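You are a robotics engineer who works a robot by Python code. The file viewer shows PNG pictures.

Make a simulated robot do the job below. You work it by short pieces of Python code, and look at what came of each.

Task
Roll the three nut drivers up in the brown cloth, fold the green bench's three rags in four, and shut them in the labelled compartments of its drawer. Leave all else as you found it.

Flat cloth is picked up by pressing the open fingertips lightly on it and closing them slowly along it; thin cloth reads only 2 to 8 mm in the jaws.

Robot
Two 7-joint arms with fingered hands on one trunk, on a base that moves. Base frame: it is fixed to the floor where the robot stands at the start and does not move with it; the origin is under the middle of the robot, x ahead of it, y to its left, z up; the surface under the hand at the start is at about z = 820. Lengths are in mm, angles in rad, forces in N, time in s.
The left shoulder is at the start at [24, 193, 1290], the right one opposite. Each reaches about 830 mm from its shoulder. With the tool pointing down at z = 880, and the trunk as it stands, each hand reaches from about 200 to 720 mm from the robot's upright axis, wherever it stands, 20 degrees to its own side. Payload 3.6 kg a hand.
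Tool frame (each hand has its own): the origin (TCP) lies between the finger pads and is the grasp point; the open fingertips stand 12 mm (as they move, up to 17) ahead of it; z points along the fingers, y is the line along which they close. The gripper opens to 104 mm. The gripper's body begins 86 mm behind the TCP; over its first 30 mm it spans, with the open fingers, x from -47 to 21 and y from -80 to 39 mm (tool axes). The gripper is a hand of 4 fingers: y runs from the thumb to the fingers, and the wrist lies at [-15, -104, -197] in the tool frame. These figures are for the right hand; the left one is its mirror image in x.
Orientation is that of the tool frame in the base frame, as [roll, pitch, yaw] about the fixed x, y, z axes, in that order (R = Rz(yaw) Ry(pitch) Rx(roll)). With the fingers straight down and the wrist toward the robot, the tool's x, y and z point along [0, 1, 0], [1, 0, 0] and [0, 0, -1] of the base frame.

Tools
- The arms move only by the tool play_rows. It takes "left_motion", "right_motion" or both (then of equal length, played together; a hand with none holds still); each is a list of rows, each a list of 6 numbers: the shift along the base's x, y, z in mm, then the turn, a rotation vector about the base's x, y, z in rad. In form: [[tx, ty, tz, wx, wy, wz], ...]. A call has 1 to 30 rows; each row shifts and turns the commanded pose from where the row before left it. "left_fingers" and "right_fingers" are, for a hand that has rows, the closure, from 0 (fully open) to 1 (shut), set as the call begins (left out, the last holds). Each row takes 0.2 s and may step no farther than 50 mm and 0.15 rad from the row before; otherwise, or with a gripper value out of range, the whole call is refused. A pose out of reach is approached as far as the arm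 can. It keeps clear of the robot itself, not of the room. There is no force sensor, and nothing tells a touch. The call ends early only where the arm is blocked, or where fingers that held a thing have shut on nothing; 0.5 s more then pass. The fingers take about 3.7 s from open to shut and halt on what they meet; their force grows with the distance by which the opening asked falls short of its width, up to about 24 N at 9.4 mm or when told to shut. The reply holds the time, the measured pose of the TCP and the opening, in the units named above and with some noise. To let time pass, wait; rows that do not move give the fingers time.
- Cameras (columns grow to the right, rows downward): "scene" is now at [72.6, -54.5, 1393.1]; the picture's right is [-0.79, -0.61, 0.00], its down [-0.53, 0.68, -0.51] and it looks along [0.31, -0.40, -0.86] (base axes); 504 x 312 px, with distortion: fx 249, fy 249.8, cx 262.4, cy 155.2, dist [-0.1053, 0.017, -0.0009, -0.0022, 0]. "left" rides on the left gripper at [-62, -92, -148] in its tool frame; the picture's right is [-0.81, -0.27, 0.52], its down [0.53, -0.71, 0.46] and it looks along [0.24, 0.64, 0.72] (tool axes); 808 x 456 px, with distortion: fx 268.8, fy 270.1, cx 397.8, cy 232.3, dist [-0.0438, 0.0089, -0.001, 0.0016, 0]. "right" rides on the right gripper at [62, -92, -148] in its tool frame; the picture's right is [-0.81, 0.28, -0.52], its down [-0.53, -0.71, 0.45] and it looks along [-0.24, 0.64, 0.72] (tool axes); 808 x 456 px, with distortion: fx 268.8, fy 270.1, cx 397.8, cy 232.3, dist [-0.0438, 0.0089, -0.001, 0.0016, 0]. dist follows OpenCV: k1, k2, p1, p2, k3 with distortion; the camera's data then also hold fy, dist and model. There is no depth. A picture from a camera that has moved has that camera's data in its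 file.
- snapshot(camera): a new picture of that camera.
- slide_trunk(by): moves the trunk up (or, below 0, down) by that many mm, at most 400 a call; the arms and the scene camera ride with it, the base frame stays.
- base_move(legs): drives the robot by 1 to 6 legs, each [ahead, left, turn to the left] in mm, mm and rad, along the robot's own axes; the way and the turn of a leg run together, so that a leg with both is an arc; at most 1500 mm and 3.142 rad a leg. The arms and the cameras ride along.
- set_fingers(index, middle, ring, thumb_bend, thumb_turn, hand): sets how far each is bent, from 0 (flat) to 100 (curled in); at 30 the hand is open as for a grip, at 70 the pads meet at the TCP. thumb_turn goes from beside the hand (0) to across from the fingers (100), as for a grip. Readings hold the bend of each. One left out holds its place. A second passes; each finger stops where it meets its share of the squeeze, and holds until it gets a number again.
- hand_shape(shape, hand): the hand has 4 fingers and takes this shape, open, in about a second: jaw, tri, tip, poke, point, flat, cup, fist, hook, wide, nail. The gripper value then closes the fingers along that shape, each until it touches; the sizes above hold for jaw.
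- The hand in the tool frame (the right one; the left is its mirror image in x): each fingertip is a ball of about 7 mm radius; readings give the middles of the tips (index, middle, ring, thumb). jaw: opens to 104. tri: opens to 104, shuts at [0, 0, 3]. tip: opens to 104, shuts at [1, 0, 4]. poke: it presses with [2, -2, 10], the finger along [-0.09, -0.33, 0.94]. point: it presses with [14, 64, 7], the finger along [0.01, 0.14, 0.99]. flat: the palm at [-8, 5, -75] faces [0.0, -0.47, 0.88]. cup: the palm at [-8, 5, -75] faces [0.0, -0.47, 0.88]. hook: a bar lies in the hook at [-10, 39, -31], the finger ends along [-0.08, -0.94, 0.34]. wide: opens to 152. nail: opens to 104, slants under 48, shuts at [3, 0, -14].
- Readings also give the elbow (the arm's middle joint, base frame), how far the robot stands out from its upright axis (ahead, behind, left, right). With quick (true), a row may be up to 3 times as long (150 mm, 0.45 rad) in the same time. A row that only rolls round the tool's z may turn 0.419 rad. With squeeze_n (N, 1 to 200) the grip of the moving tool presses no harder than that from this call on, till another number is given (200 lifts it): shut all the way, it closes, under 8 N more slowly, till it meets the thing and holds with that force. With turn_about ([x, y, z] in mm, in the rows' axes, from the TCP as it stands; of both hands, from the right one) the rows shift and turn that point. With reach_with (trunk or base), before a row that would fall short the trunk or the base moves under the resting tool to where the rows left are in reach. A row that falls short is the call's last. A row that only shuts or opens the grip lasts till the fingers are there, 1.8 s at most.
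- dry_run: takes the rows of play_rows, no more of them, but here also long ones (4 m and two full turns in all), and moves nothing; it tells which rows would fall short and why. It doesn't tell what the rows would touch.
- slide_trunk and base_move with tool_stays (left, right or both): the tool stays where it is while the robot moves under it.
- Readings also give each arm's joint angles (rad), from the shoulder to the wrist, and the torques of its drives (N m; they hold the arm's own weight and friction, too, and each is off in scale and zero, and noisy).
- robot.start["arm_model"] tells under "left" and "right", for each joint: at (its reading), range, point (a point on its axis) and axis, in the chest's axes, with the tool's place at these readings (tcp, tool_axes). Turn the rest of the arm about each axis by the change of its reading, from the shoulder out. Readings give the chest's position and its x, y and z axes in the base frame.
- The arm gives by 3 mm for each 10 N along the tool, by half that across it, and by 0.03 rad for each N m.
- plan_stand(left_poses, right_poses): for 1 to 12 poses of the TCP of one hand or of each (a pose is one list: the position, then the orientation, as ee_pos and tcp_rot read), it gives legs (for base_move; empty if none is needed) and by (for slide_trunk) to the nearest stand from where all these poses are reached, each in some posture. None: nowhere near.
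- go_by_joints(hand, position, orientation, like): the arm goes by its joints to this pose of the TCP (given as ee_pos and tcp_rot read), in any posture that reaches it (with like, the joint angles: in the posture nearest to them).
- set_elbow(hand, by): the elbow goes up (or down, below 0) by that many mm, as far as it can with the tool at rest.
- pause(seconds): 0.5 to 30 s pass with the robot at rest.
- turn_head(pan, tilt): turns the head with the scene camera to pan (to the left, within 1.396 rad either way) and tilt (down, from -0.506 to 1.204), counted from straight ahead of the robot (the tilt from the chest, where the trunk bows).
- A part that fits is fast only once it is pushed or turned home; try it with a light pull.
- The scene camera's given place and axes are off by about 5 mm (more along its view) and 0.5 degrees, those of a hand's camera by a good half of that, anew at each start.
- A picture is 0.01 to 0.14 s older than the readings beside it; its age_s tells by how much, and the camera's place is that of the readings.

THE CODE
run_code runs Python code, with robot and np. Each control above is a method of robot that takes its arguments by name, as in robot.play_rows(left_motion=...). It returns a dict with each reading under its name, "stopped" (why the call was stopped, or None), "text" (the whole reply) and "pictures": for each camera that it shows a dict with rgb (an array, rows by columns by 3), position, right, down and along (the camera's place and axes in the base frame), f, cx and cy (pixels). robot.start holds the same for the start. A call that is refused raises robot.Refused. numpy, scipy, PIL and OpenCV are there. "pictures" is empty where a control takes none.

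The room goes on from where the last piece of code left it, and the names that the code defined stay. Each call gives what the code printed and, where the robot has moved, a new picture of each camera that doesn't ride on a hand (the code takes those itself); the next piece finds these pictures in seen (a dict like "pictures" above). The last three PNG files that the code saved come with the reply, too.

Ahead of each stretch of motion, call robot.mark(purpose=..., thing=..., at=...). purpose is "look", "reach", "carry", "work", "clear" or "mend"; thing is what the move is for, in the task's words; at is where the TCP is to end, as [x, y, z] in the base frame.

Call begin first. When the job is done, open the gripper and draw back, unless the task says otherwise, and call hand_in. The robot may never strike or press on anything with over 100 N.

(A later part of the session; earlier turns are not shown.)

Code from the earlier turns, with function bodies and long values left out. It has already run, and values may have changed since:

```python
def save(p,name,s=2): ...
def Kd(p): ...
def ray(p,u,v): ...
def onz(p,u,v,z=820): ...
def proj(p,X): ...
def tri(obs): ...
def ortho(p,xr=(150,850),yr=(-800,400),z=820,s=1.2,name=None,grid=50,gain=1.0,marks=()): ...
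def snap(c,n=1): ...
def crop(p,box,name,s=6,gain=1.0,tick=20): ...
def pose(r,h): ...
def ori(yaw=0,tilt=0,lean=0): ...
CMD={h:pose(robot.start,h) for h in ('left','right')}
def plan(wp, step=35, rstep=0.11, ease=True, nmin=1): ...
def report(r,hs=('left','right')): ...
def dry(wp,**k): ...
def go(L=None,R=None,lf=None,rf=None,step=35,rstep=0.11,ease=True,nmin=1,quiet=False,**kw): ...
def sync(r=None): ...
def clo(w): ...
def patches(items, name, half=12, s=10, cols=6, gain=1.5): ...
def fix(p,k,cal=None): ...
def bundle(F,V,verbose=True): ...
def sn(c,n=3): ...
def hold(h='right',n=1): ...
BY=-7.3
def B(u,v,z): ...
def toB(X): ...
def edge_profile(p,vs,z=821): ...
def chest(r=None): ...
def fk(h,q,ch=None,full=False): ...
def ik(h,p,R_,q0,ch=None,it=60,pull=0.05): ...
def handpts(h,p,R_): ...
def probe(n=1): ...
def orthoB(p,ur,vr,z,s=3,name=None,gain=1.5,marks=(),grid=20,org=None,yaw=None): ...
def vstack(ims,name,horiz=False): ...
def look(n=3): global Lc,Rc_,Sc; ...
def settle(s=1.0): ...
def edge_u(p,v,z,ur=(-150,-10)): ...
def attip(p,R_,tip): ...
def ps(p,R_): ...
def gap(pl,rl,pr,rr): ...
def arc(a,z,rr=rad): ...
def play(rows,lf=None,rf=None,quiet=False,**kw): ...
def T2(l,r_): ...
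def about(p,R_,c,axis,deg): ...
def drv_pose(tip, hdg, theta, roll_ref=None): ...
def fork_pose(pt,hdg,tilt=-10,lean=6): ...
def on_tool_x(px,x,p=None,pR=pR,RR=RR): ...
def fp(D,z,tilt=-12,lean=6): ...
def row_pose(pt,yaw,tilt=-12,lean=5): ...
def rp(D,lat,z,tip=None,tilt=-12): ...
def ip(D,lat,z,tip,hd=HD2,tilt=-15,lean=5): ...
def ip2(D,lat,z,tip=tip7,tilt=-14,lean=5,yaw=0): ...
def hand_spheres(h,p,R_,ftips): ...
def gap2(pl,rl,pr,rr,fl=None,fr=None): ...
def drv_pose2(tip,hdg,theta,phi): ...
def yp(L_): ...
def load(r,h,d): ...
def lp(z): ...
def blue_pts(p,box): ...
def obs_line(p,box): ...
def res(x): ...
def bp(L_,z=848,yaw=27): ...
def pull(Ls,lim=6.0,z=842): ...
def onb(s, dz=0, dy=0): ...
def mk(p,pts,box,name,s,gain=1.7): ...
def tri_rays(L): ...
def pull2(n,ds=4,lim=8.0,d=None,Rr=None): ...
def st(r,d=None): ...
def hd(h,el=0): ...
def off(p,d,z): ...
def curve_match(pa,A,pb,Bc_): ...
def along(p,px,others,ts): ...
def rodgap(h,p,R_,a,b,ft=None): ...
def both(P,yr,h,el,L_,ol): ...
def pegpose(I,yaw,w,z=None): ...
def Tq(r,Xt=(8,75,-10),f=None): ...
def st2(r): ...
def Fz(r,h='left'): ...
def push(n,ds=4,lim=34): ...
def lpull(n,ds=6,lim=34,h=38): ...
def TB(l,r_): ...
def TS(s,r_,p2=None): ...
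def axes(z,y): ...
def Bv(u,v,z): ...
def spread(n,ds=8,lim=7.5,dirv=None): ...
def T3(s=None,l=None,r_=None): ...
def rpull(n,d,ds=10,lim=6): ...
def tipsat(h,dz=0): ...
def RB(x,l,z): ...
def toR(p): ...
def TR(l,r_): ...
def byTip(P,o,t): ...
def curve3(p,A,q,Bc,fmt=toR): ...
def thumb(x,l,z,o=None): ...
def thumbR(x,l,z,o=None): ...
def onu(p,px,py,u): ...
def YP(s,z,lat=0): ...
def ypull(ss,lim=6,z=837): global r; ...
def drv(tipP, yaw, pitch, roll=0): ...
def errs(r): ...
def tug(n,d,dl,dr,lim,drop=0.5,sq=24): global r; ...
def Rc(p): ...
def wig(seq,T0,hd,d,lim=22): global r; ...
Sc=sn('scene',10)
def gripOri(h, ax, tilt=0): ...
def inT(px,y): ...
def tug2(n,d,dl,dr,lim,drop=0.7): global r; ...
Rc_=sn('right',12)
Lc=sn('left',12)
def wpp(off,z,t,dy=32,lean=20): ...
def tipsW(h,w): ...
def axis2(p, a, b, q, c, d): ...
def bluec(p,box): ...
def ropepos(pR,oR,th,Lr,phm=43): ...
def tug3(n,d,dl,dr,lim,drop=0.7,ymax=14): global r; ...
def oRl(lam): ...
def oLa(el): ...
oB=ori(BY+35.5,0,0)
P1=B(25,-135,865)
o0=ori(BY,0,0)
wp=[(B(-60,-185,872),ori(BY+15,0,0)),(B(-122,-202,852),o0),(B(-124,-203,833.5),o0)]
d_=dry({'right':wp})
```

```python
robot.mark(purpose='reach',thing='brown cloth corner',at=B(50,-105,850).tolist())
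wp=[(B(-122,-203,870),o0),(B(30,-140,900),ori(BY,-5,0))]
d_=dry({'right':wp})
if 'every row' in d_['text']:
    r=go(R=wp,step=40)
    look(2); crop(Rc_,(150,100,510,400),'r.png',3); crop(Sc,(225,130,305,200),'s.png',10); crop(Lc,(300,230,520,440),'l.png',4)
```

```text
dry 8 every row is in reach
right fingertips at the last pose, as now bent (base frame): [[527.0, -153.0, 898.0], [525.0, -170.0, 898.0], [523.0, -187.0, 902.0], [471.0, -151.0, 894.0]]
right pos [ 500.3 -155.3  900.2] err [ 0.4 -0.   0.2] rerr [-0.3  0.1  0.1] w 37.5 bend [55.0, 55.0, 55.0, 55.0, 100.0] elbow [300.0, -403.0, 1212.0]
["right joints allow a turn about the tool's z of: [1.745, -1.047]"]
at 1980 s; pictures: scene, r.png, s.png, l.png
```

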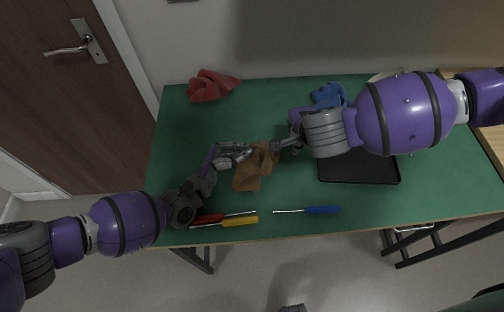

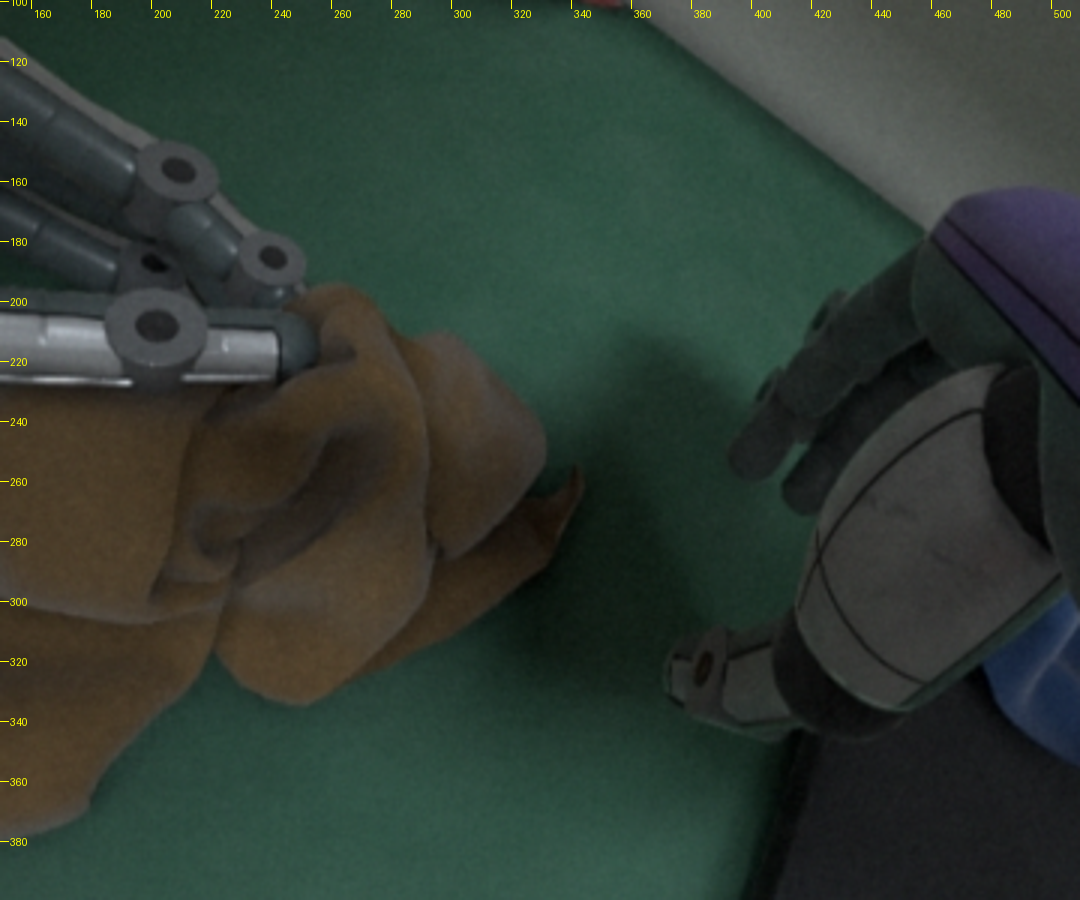

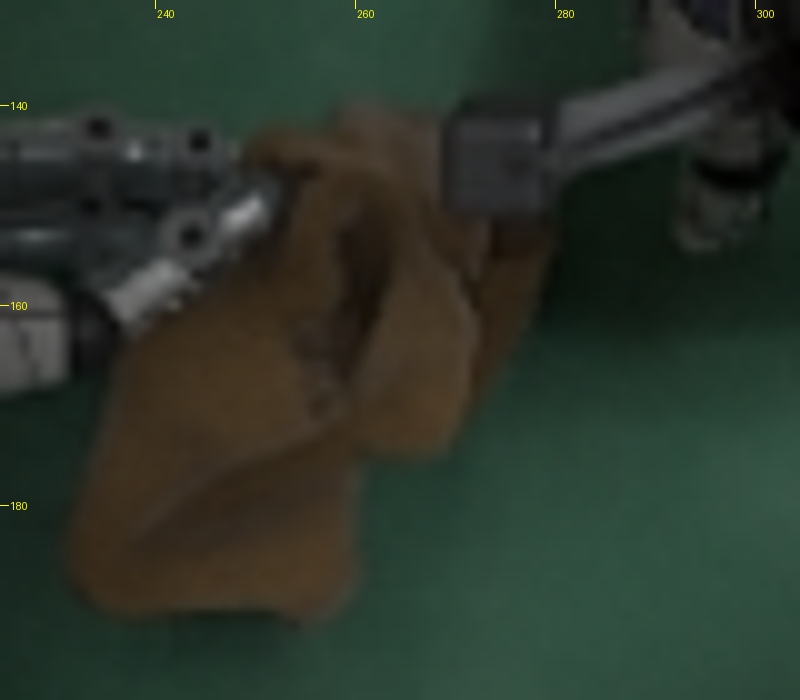

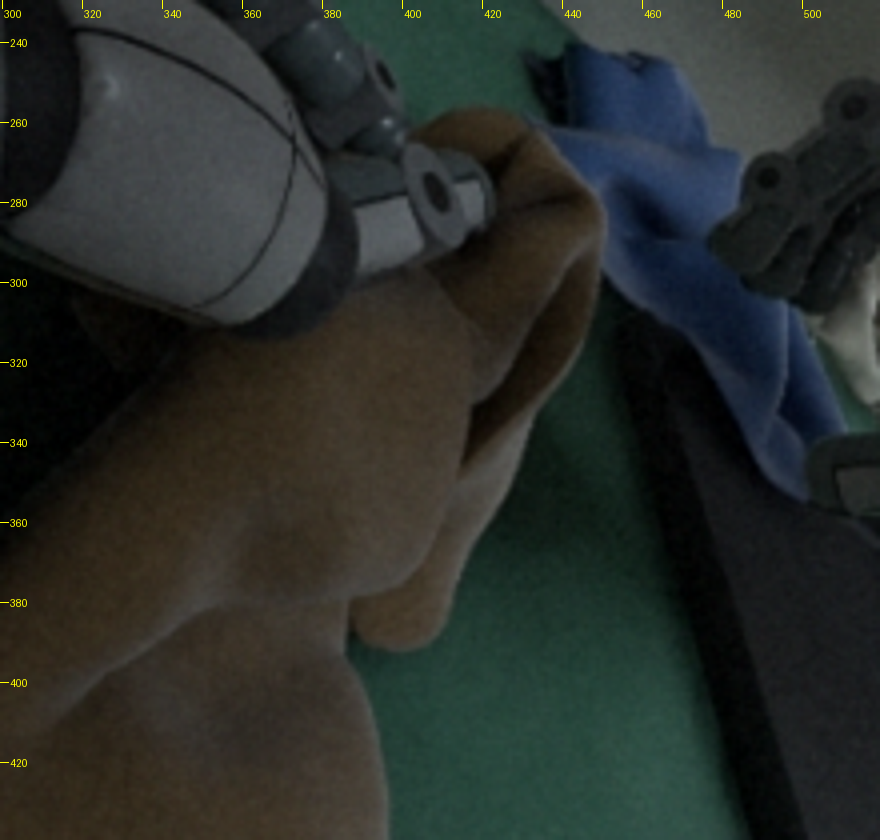

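```python
print('tip',T3((277,143.5),None,(342,255)))
print('knee',T3((279.8,152),None,(333,286)))
print('heap right',T3((273.5,147),None,(331,250)))
for z in (823,830,840,850): print(z,toB(onz(Rc_,342,255,z)).round(),toB(onz(Rc_,333,286,z)).round(),toB(onz(Rc_,326,265,z)).round())
crop(Rc_,(290,230,370,320),'r.png',10,gain=2.0)
```

```text
tip (array([  4., -92., 928.]), array([0.4, 0.4]), 94)
knee (array([  24., -105.,  862.]), array([0.9, 0.9]), 81)
heap right (array([-184.,  -61., 1188.]), array([1.9, 1.9]), 386)
823 [  81. -107.  823.] [  46. -113.  823.] [ 62. -98. 823.]
830 [  76. -106.  830.] [  43. -111.  830.] [ 57. -97. 830.]
840 [  68. -105.  840.] [  37. -110.  840.] [ 51. -96. 840.]
850 [  61. -103.  850.] [  31. -108.  850.] [ 44. -95. 850.]
at 1980 s; pictures: r.png
```

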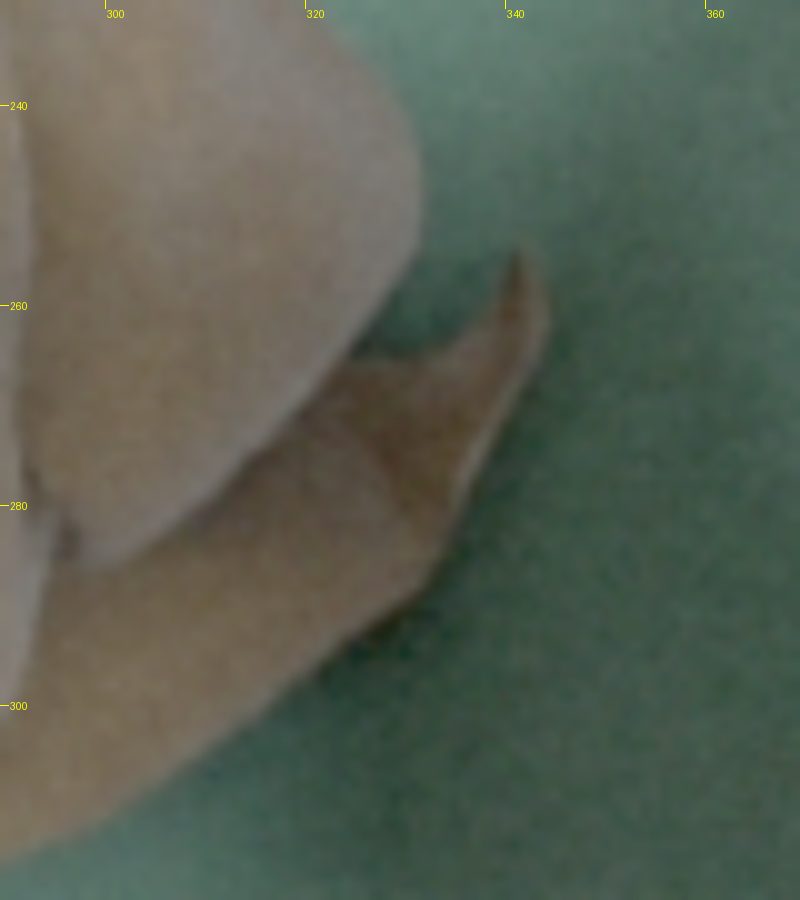

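```python
oC=ori(BY-12,-2,0)
wp=[(B(52,-108,868),oC),(B(53,-106,832.5),oC)]
print(gap2(*CMD['left'],*wp[-1]))
d_=dry({'right':wp})
if 'every row' in d_['text']:
    r=go(R=wp,step=22,rf=clo(48))
    look(2); crop(Rc_,(300,180,480,360),'r.png',5,gain=1.8)
```

```text
(np.float64(44.5), 33, 30)
dry 4 every row is in reach
right fingertips at the last pose, as now bent (base frame): [[554.0, -128.0, 829.0], [549.0, -144.0, 829.0], [543.0, -160.0, 833.0], [501.0, -115.0, 828.0]]
right pos [ 527.4 -124.   834.7] err [0.4 0.5 2.2] rerr [ 0.1 -0.1  0.2] w 46.5 bend [52.0, 52.0, 52.0, 52.0, 100.0] elbow [330.0, -340.0, 1167.0]
["right joints allow a turn about the tool's z of: [2.094, -1.396]"]
at 1981 s; pictures: scene, r.png
```

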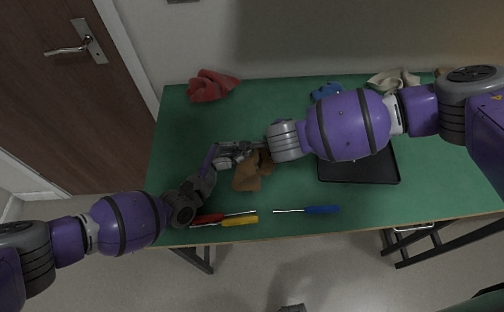

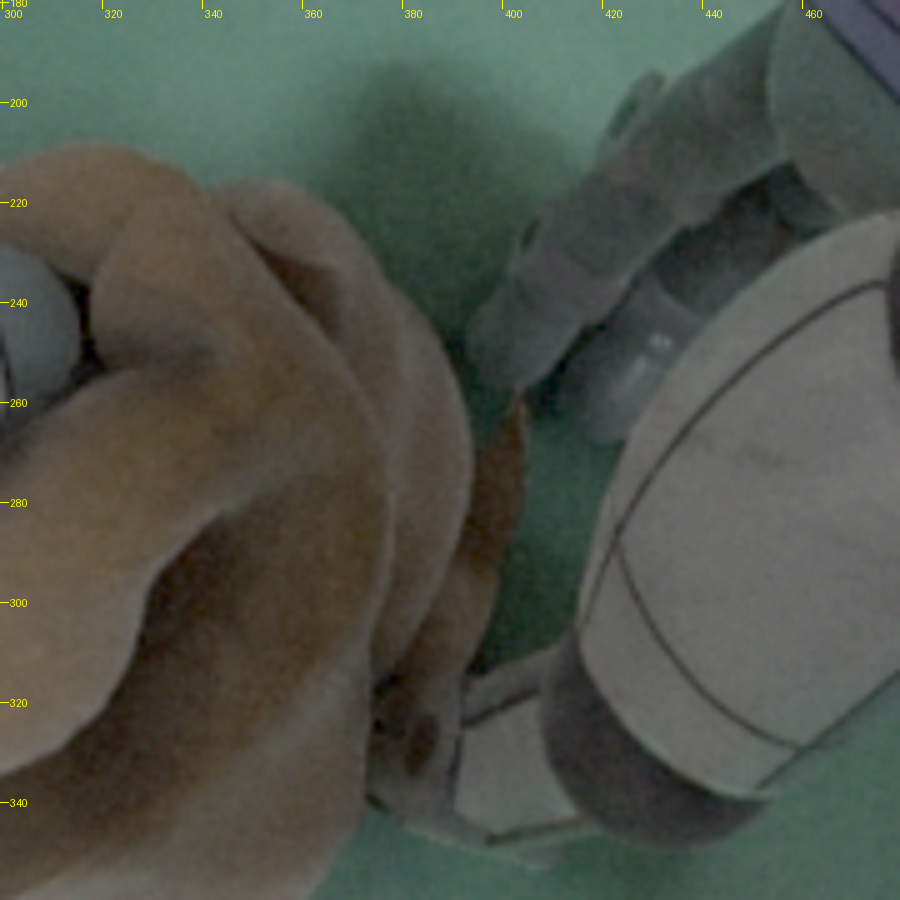

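```python
r=play(hold('right',3),rf=clo(18),squeeze_n=7)
look(2); crop(Rc_,(300,180,480,360),'r.png',5,gain=1.8)
```

```text
right pos [ 526.  -123.9  833.1] err [-1.   0.6  0.6] rerr [ 0.1 -0.1  0.2] w 21.3 bend [68.0, 64.0, 66.0, 62.0, 100.0] elbow [329.0, -340.0, 1167.0]
["right joints allow a turn about the tool's z of: [2.094, -1.396]"]
at 1983 s; pictures: scene, r.png
```

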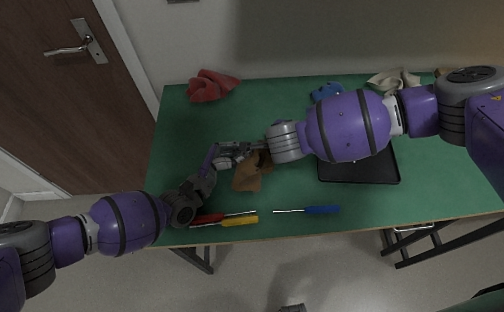

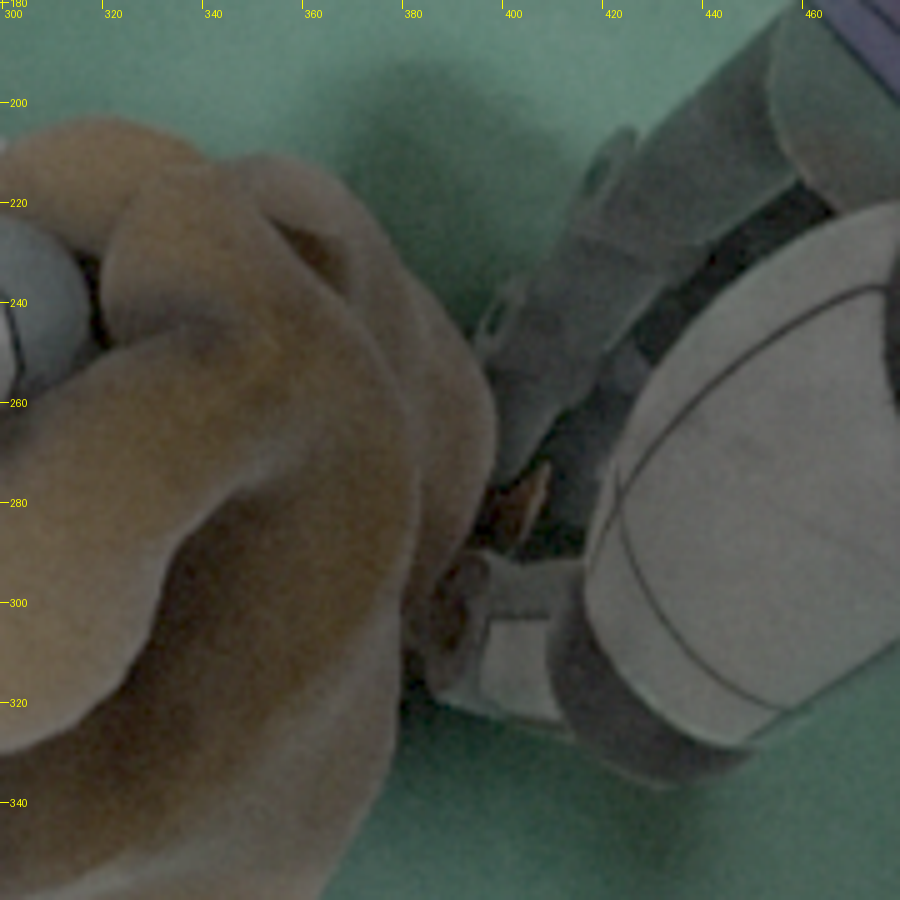

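```python
r=play(hold('right',1),rf=1.0,squeeze_n=18)
r=play(hold('right',2),rf=1.0,squeeze_n=18)
print(r['right_fingertips'])
look(2); crop(Rc_,(300,180,480,360),'r.png',5,gain=1.8); crop(Lc,(300,230,520,440),'l.png',4)
```

```text
right pos [ 526.6 -124.5  832.2] err [-0.4 -0.  -0.3] rerr [ 0.  -0.2  0.2] w 11.8 bend [71.0, 71.0, 70.0, 66.0, 100.0] elbow [329.0, -340.0, 1166.0]
["right joints allow a turn about the tool's z of: [2.094, -1.396]"]
right pos [ 526.7 -124.8  833. ] err [-0.3 -0.3  0.5] rerr [ 0.  -0.3  0.2] w 4.5 bend [71.0, 72.0, 71.0, 72.0, 100.0] elbow [329.0, -340.0, 1166.0]
["right joints allow a turn about the tool's z of: [2.094, -1.396]"]
[[7.1, 5.5, 3.4], [-10.6, 4.4, 0.9], [-28.2, 3.2, 0.7], [-0.6, 0.9, -1.5]]
at 1985 s; pictures: scene, r.png, l.png
```

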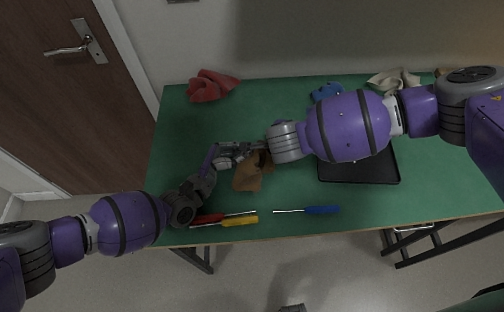

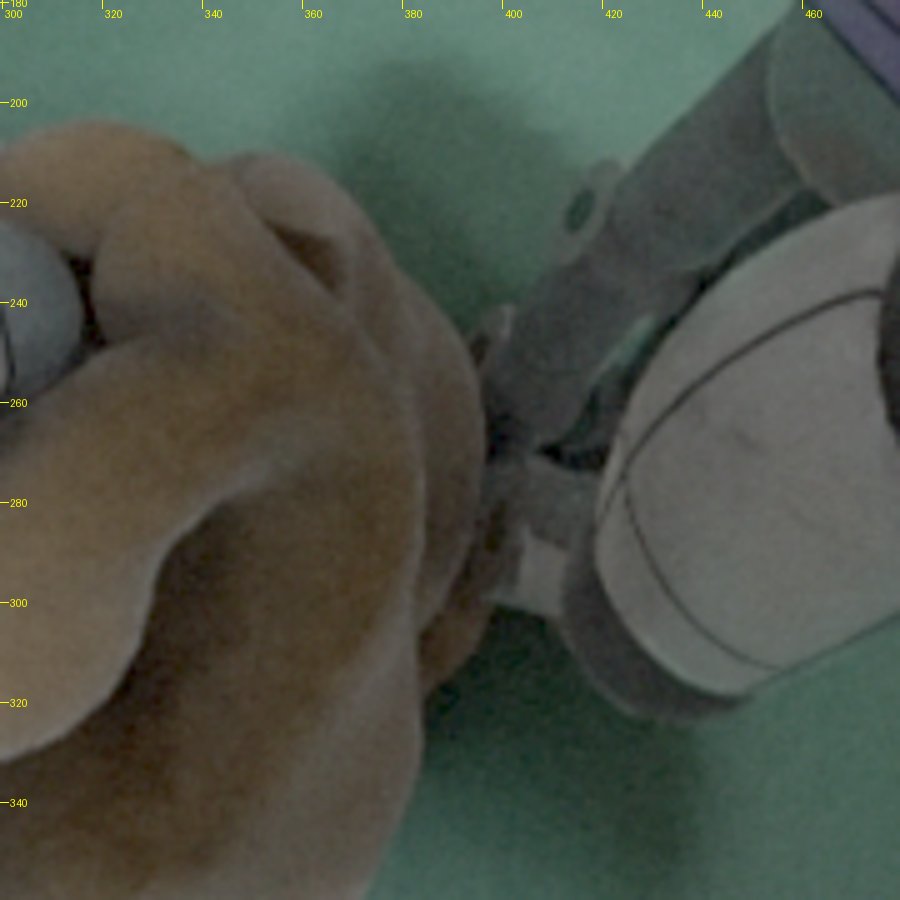

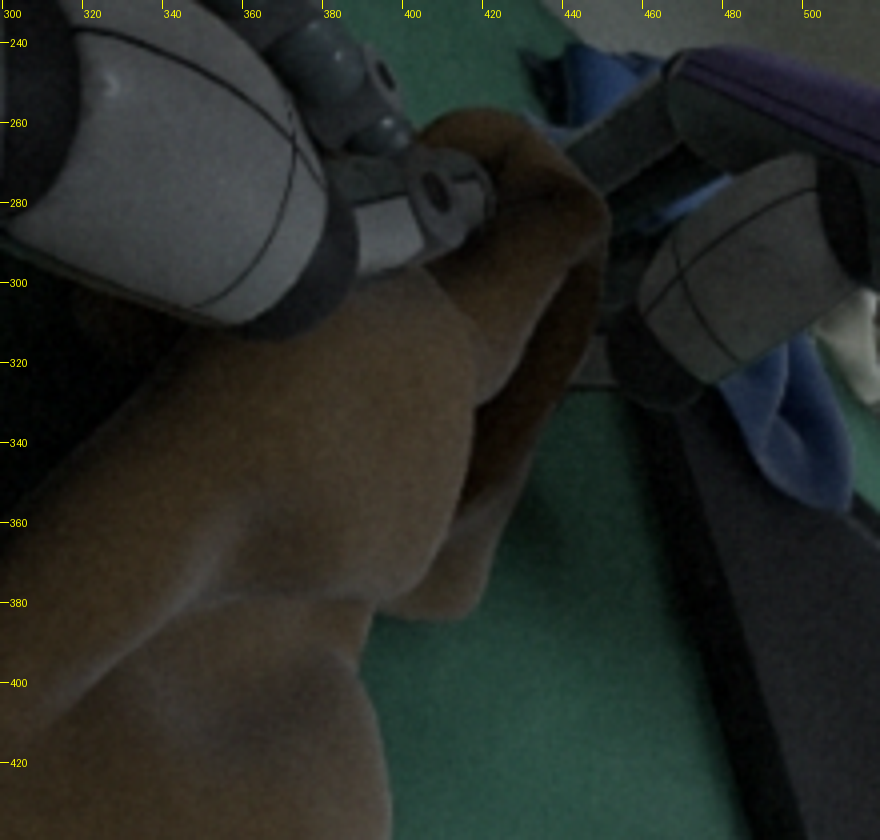

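```python
robot.mark(purpose='work',thing='brown cloth',at=B(45,-135,858).tolist())
wp=[(B(48,-132,856),oC)]
d_=dry({'right':wp})
if 'every row' in d_['text']:
    r=go(R=wp,nmin=4,rf=1.0,squeeze_n=18)
    look(2); crop(Rc_,(260,180,480,380),'r.png',4,gain=1.8); crop(Lc,(300,230,520,440),'l.png',4)
```

```text
dry 2 every row is in reach
right fingertips at the last pose, as now bent (base frame): [[527.0, -145.0, 853.0], [519.0, -162.0, 855.0], [512.0, -177.0, 856.0], [519.0, -150.0, 858.0]]
right pos [ 518.7 -149.5  855.8] err [-0.   0.1 -0.2] rerr [ 0.  -0.2  0.2] w 1.7 bend [70.0, 71.0, 71.0, 71.0, 100.0] elbow [318.0, -368.0, 1182.0]
["right joints allow a turn about the tool's z of: [1.92, -1.396]"]
at 1986 s; pictures: scene, r.png, l.png
```

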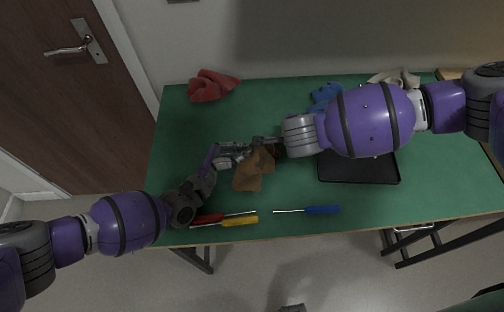

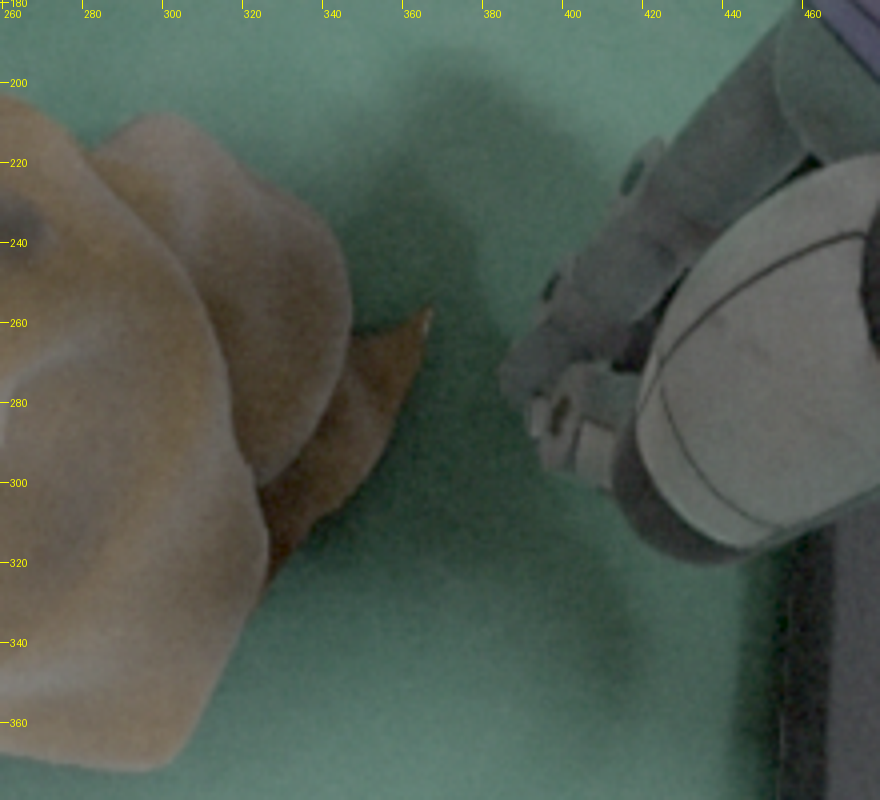

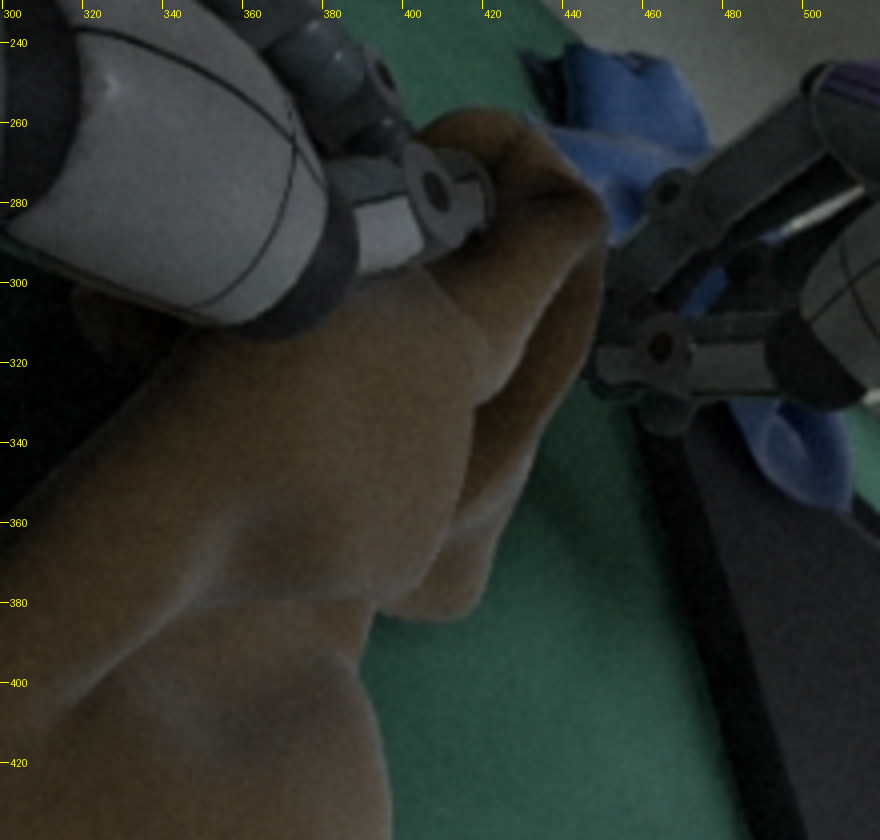

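```python
for z in (822,830,840,850): print(z,toB(onz(Rc_,367.5,256,z)).round(),toB(onz(Rc_,347,263,z)).round(),toB(onz(Rc_,354,294,z)).round(),toB(onz(Rc_,337,311,z)).round(),toB(onz(Rc_,347,252,z)).round())
crop(Sc,(225,130,305,200),'s.png',10,gain=1.6)
crop(Rc_,(310,235,390,335),'r.png',9,gain=2.0)
print(toB(Rc_['position']))
```

```text
822 [  80. -118.  822.] [  67. -102.  822.] [  45. -113.  822.] [  29. -103.  822.] [  77. -100.  822.]
830 [  75. -115.  830.] [  63. -100.  830.] [  41. -110.  830.] [  26. -100.  830.] [ 72. -98. 830.]
840 [  68. -111.  840.] [ 57. -97. 840.] [  36. -106.  840.] [ 22. -98. 840.] [ 65. -95. 840.]
850 [  62. -107.  850.] [ 51. -94. 850.] [  32. -103.  850.] [ 18. -95. 850.] [ 59. -92. 850.]
[ -38.15051799  -49.84614512 1001.39023536]
at 1986 s; pictures: s.png, r.png
```

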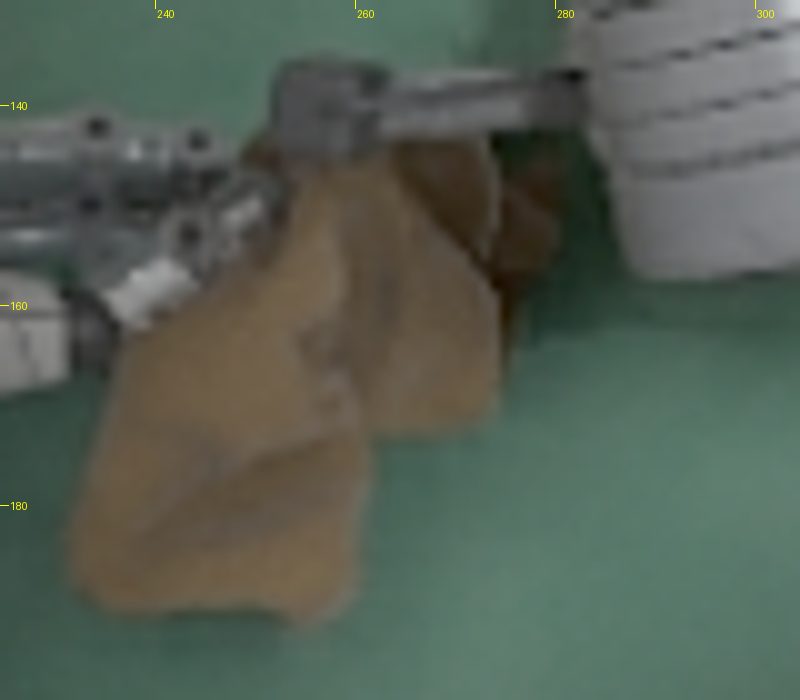

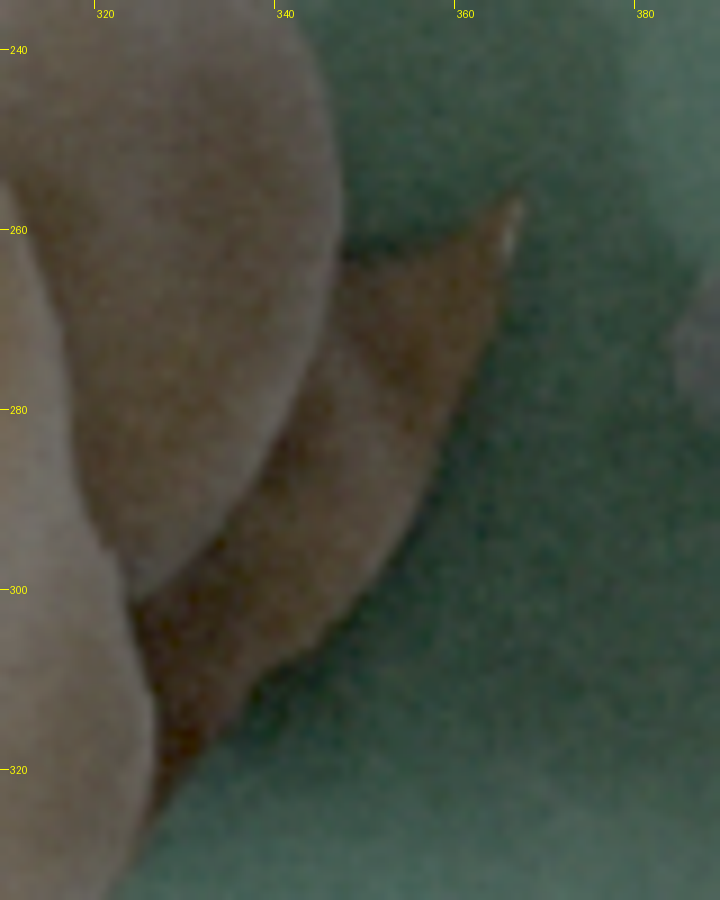

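```python
robot.mark(purpose='work',thing='brown cloth',at=B(20,10,1120).tolist())
oL0=CMD['left'][1]
oRs=ori(BY+10,0,60)
wl=[(B(26,-10,950),oL0),(B(22,10,1120),ori(BY+5,-5,-55))]
wr=[(B(35,-145,885),ori(BY-3,-1,25)),(B(15,-125,930),oRs)]
print([gap2(*a,*b) for a,b in zip(wl,wr)])
d_=dry({'left':wl,'right':wr},step=25)
if 'every row' in d_['text']:
    r=go(L=wl,R=wr,step=25,rf=clo(60))
    robot.pause(seconds=3)
    look(2); save(Rc_,'r.png',1); crop(Sc,(160,60,340,220),'s.png',5,gain=1.6); save(Lc,'l.png',1)
```

```text
[(np.float64(125.4), 10, 0), (np.float64(205.8), 10, 0)]
dry 13 every row is in reach
left fingertips at the last pose, as now bent (base frame): [[521.0, -13.0, 1122.0], [514.0, -1.0, 1111.0], [514.0, 10.0, 1098.0], [507.0, -13.0, 1129.0]]
right fingertips at the last pose, as now bent (base frame): [[493.0, -132.0, 932.0], [491.0, -142.0, 920.0], [490.0, -152.0, 906.0], [489.0, -140.0, 929.0]]
left pos [ 510.7   -4.9 1119.3] err [-0.3  0.6 -0.7] rerr [ 0.1 -0.2  0.1] w 0.0 bend [64.0, 73.0, 72.0, 74.0, 95.0] elbow [308.0, 392.0, 1369.0]
right pos [ 486.8 -138.6  929.6] err [-0.1 -0.1 -0.4] rerr [ 0.1 -0.  -0. ] w 59.4 bend [46.0, 47.0, 47.0, 49.0, 100.0] elbow [191.0, -463.0, 1171.0]
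["left joints allow a turn about the tool's z of: [0.524, -0.175]", "right joints allow a turn about the tool's z of: [0.873, -1.92]"]
at 1992 s; pictures: scene, r.png, s.png, l.png
```

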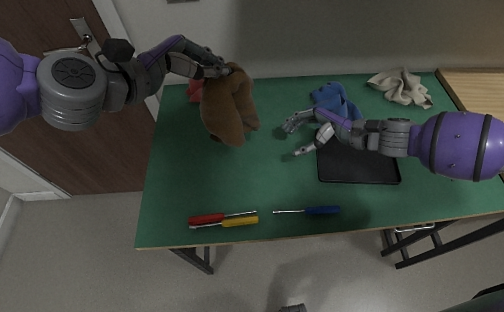

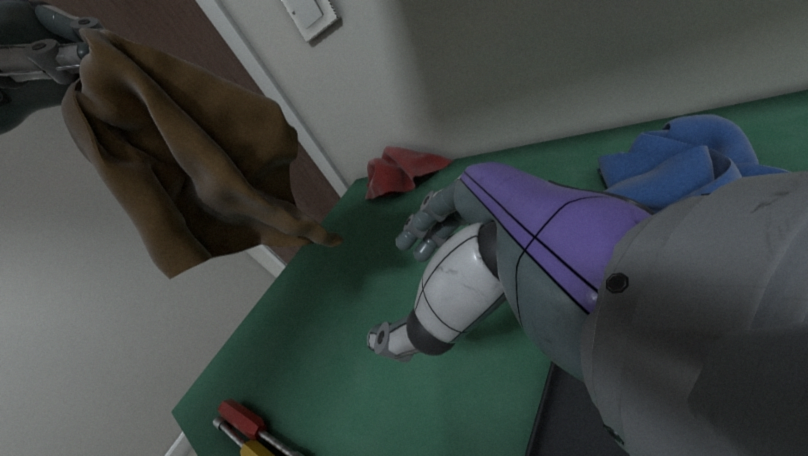

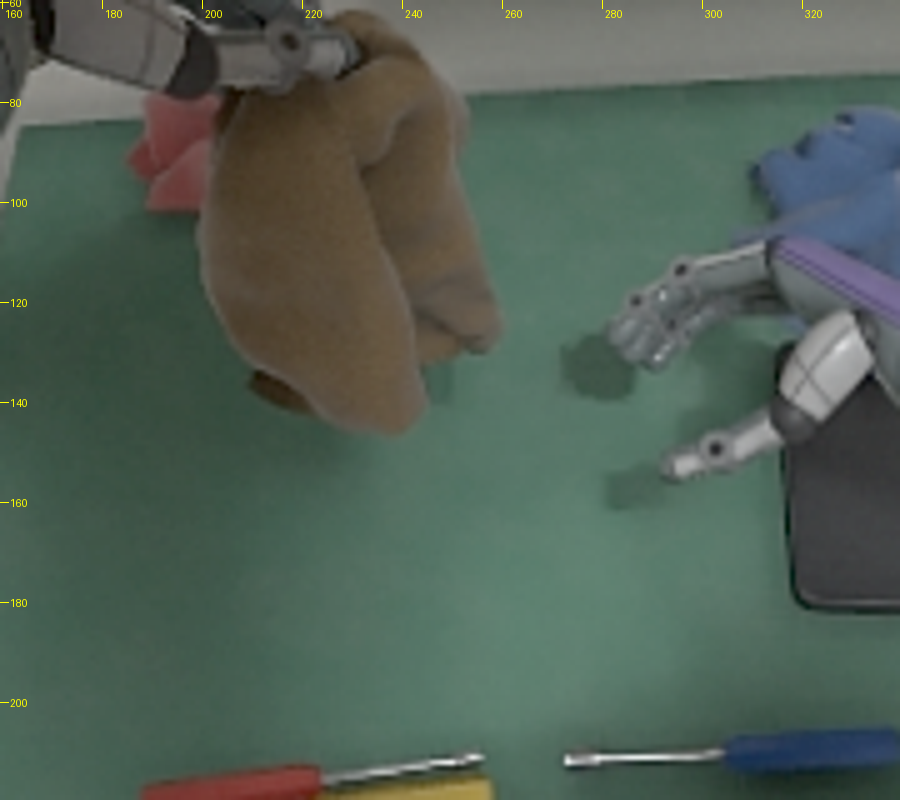

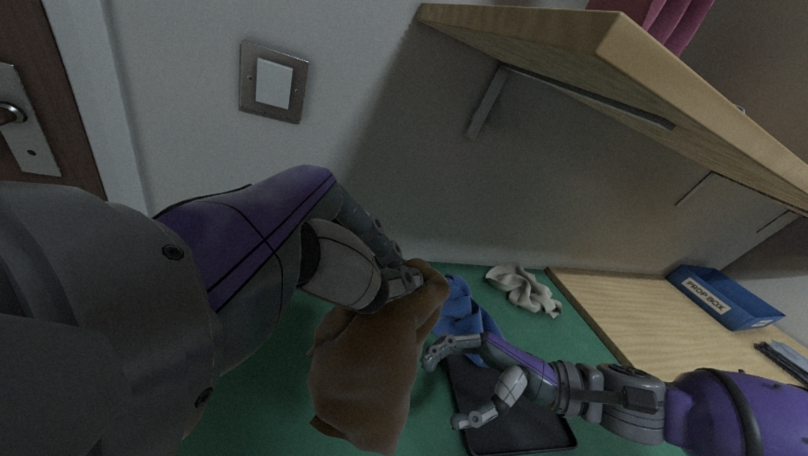

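```python
robot.pause(seconds=3)
look(2); crop(Rc_,(50,20,370,300),'r.png',3,gain=1.9); crop(Sc,(190,55,280,155),'s.png',9,gain=1.8); crop(Lc,(290,240,470,456),'l.png',4,gain=1.8)
```

```text
at 1995 s; pictures: scene, r.png, s.png, l.png
```

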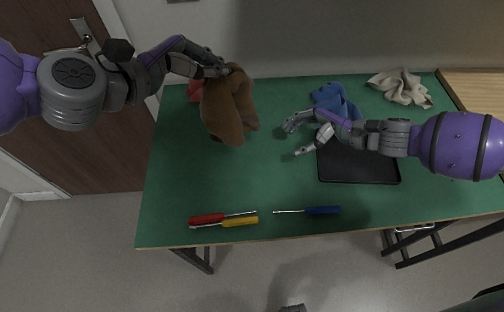

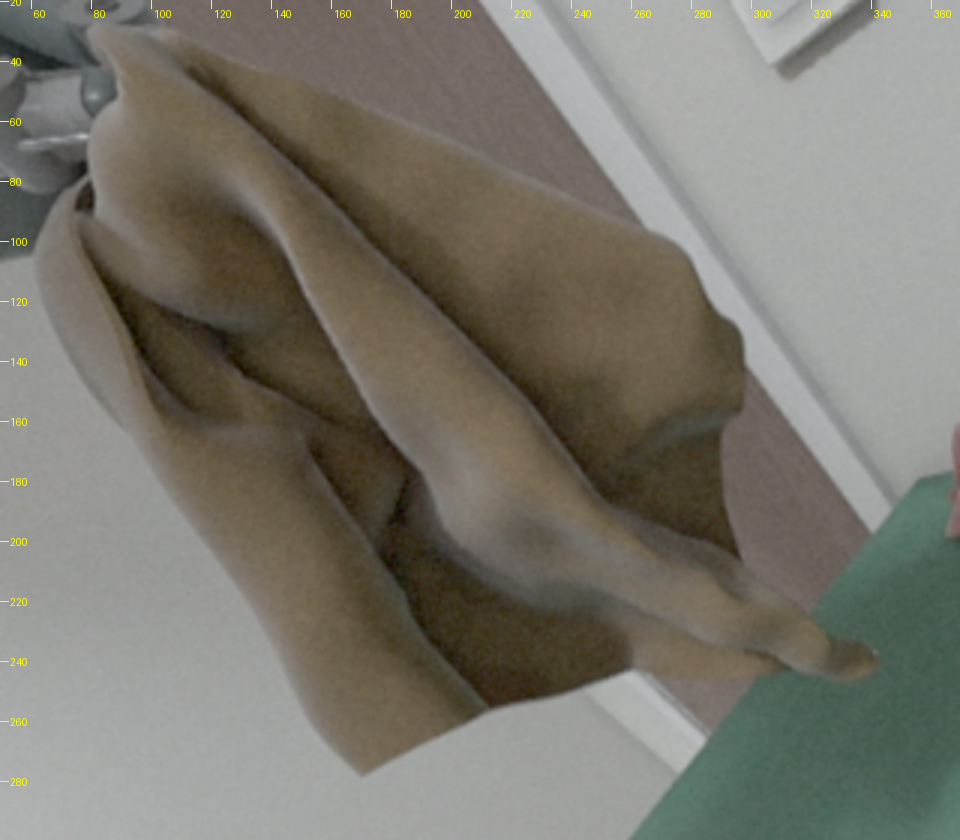

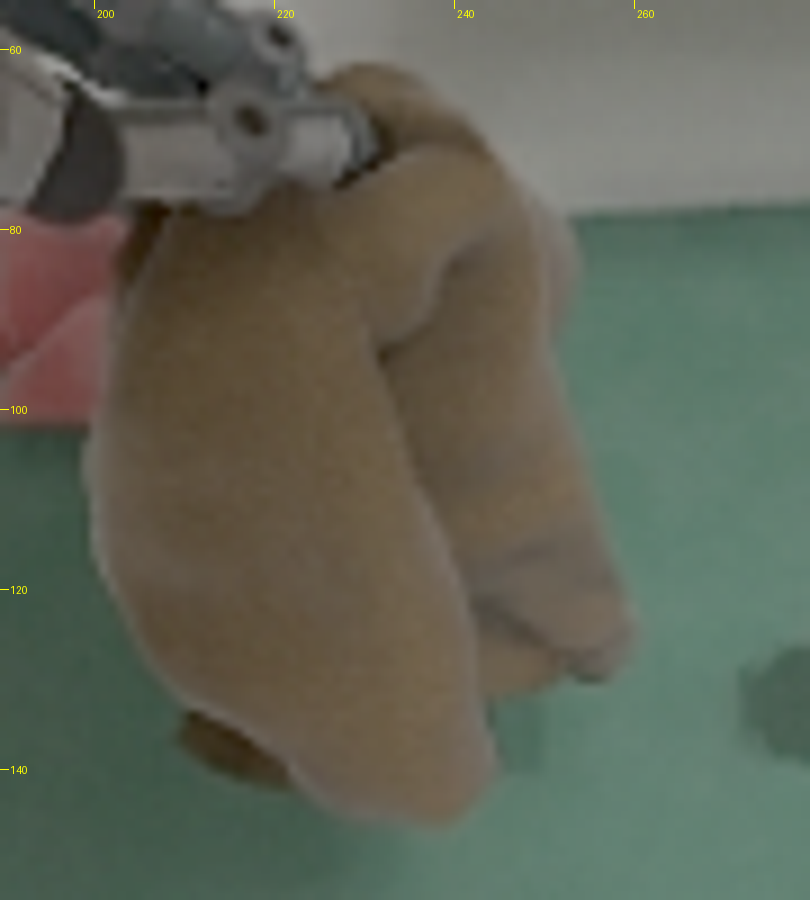

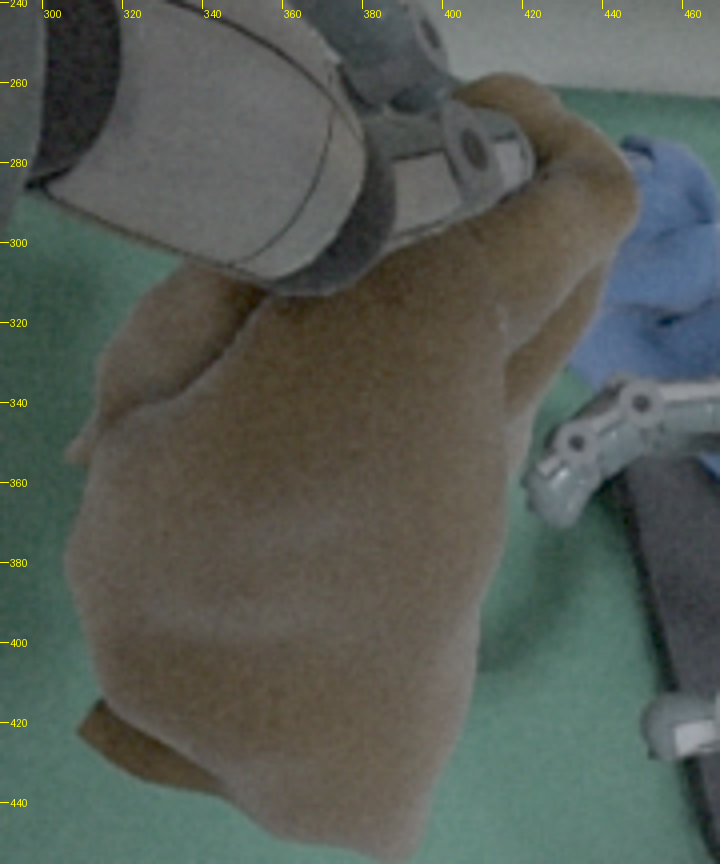

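```python
print('A1',T3((255,130),None,(343,240)))
print('A2',T3((244,131),None,(343,240)))
print('A3',T3((259,125),None,(215,205)))
print('B',T3((239,146),(388,456),(170,278)))
print('C',T3((209,136),(309,422),None))
o,d=Rc_['position'],ray(Rc_,343,240)
d=d[1] if isinstance(d,tuple) else d
for t in range(200,380,20):
    X=o+t*d/np.linalg.norm(d); print(t,toB(X).round(),np.round(proj(Sc,X),1),np.round(proj(Lc,X)))
```

```text
A1 (array([ 46., -44., 933.]), array([2.8, 2.8]), 196)
A2 (array([ 61., -17., 915.]), array([3.9, 3.9]), 210)
A3 (array([ -13.,  -52., 1026.]), array([5.4, 5.4]), 118)
B (array([ -53.,  -10., 1007.]), array([1.4, 1.4, 0.6]), 137)
C (array([ -21.,   49., 1002.]), array([0.4, 0.4]), 132)
200 [ 24. -86. 962.] [274.1 127.2] [424. 373.]
220 [ 33. -71. 952.] [266.9 127.4] [407. 370.]
240 [ 42. -56. 943.] [260.1 127.5] [391. 368.]
260 [ 50. -41. 933.] [253.6 127.6] [376. 366.]
280 [ 59. -26. 923.] [247.4 127.8] [361. 363.]
300 [ 67. -10. 913.] [241.4 127.9] [347. 361.]
320 [ 76.   5. 904.] [235.6 128. ] [333. 359.]
340 [ 85.  20. 894.] [230.1 128.1] [320. 356.]
360 [ 93.  35. 884.] [224.8 128.3] [307. 354.]
at 1995 s; pictures: none, as the robot has not moved
```

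```python
RA=Rc_
robot.mark(purpose='reach',thing='brown cloth corner',at=B(52,-35,945).tolist())
wr=[(B(52,-98,950),oRs)]
print(gap2(*CMD['left'],*wr[-1]))
d_=dry({'right':wr},step=25)
if 'every row' in d_['text']:
    r=go(R=wr,step=25,rf=clo(60))
    look(2); crop(Rc_,(100,40,460,380),'r.png',3,gain=1.9); crop(Sc,(190,55,310,165),'s.png',7,gain=1.8)
```

```text
(np.float64(180.2), 10, 0)
dry 3 every row is in reach
right fingertips at the last pose, as now bent (base frame): [[563.0, -108.0, 953.0], [564.0, -117.0, 938.0], [565.0, -129.0, 926.0], [489.0, -116.0, 948.0]]
right pos [ 527.  -116.   949.5] err [-0.   0.4 -0.5] rerr [-0.  -0.  -0.1] w 59.4 bend [46.0, 47.0, 47.0, 49.0, 100.0] elbow [229.0, -448.0, 1180.0]
["right joints allow a turn about the tool's z of: [0.698, -1.571]"]
at 1997 s; pictures: scene, r.png, s.png
```

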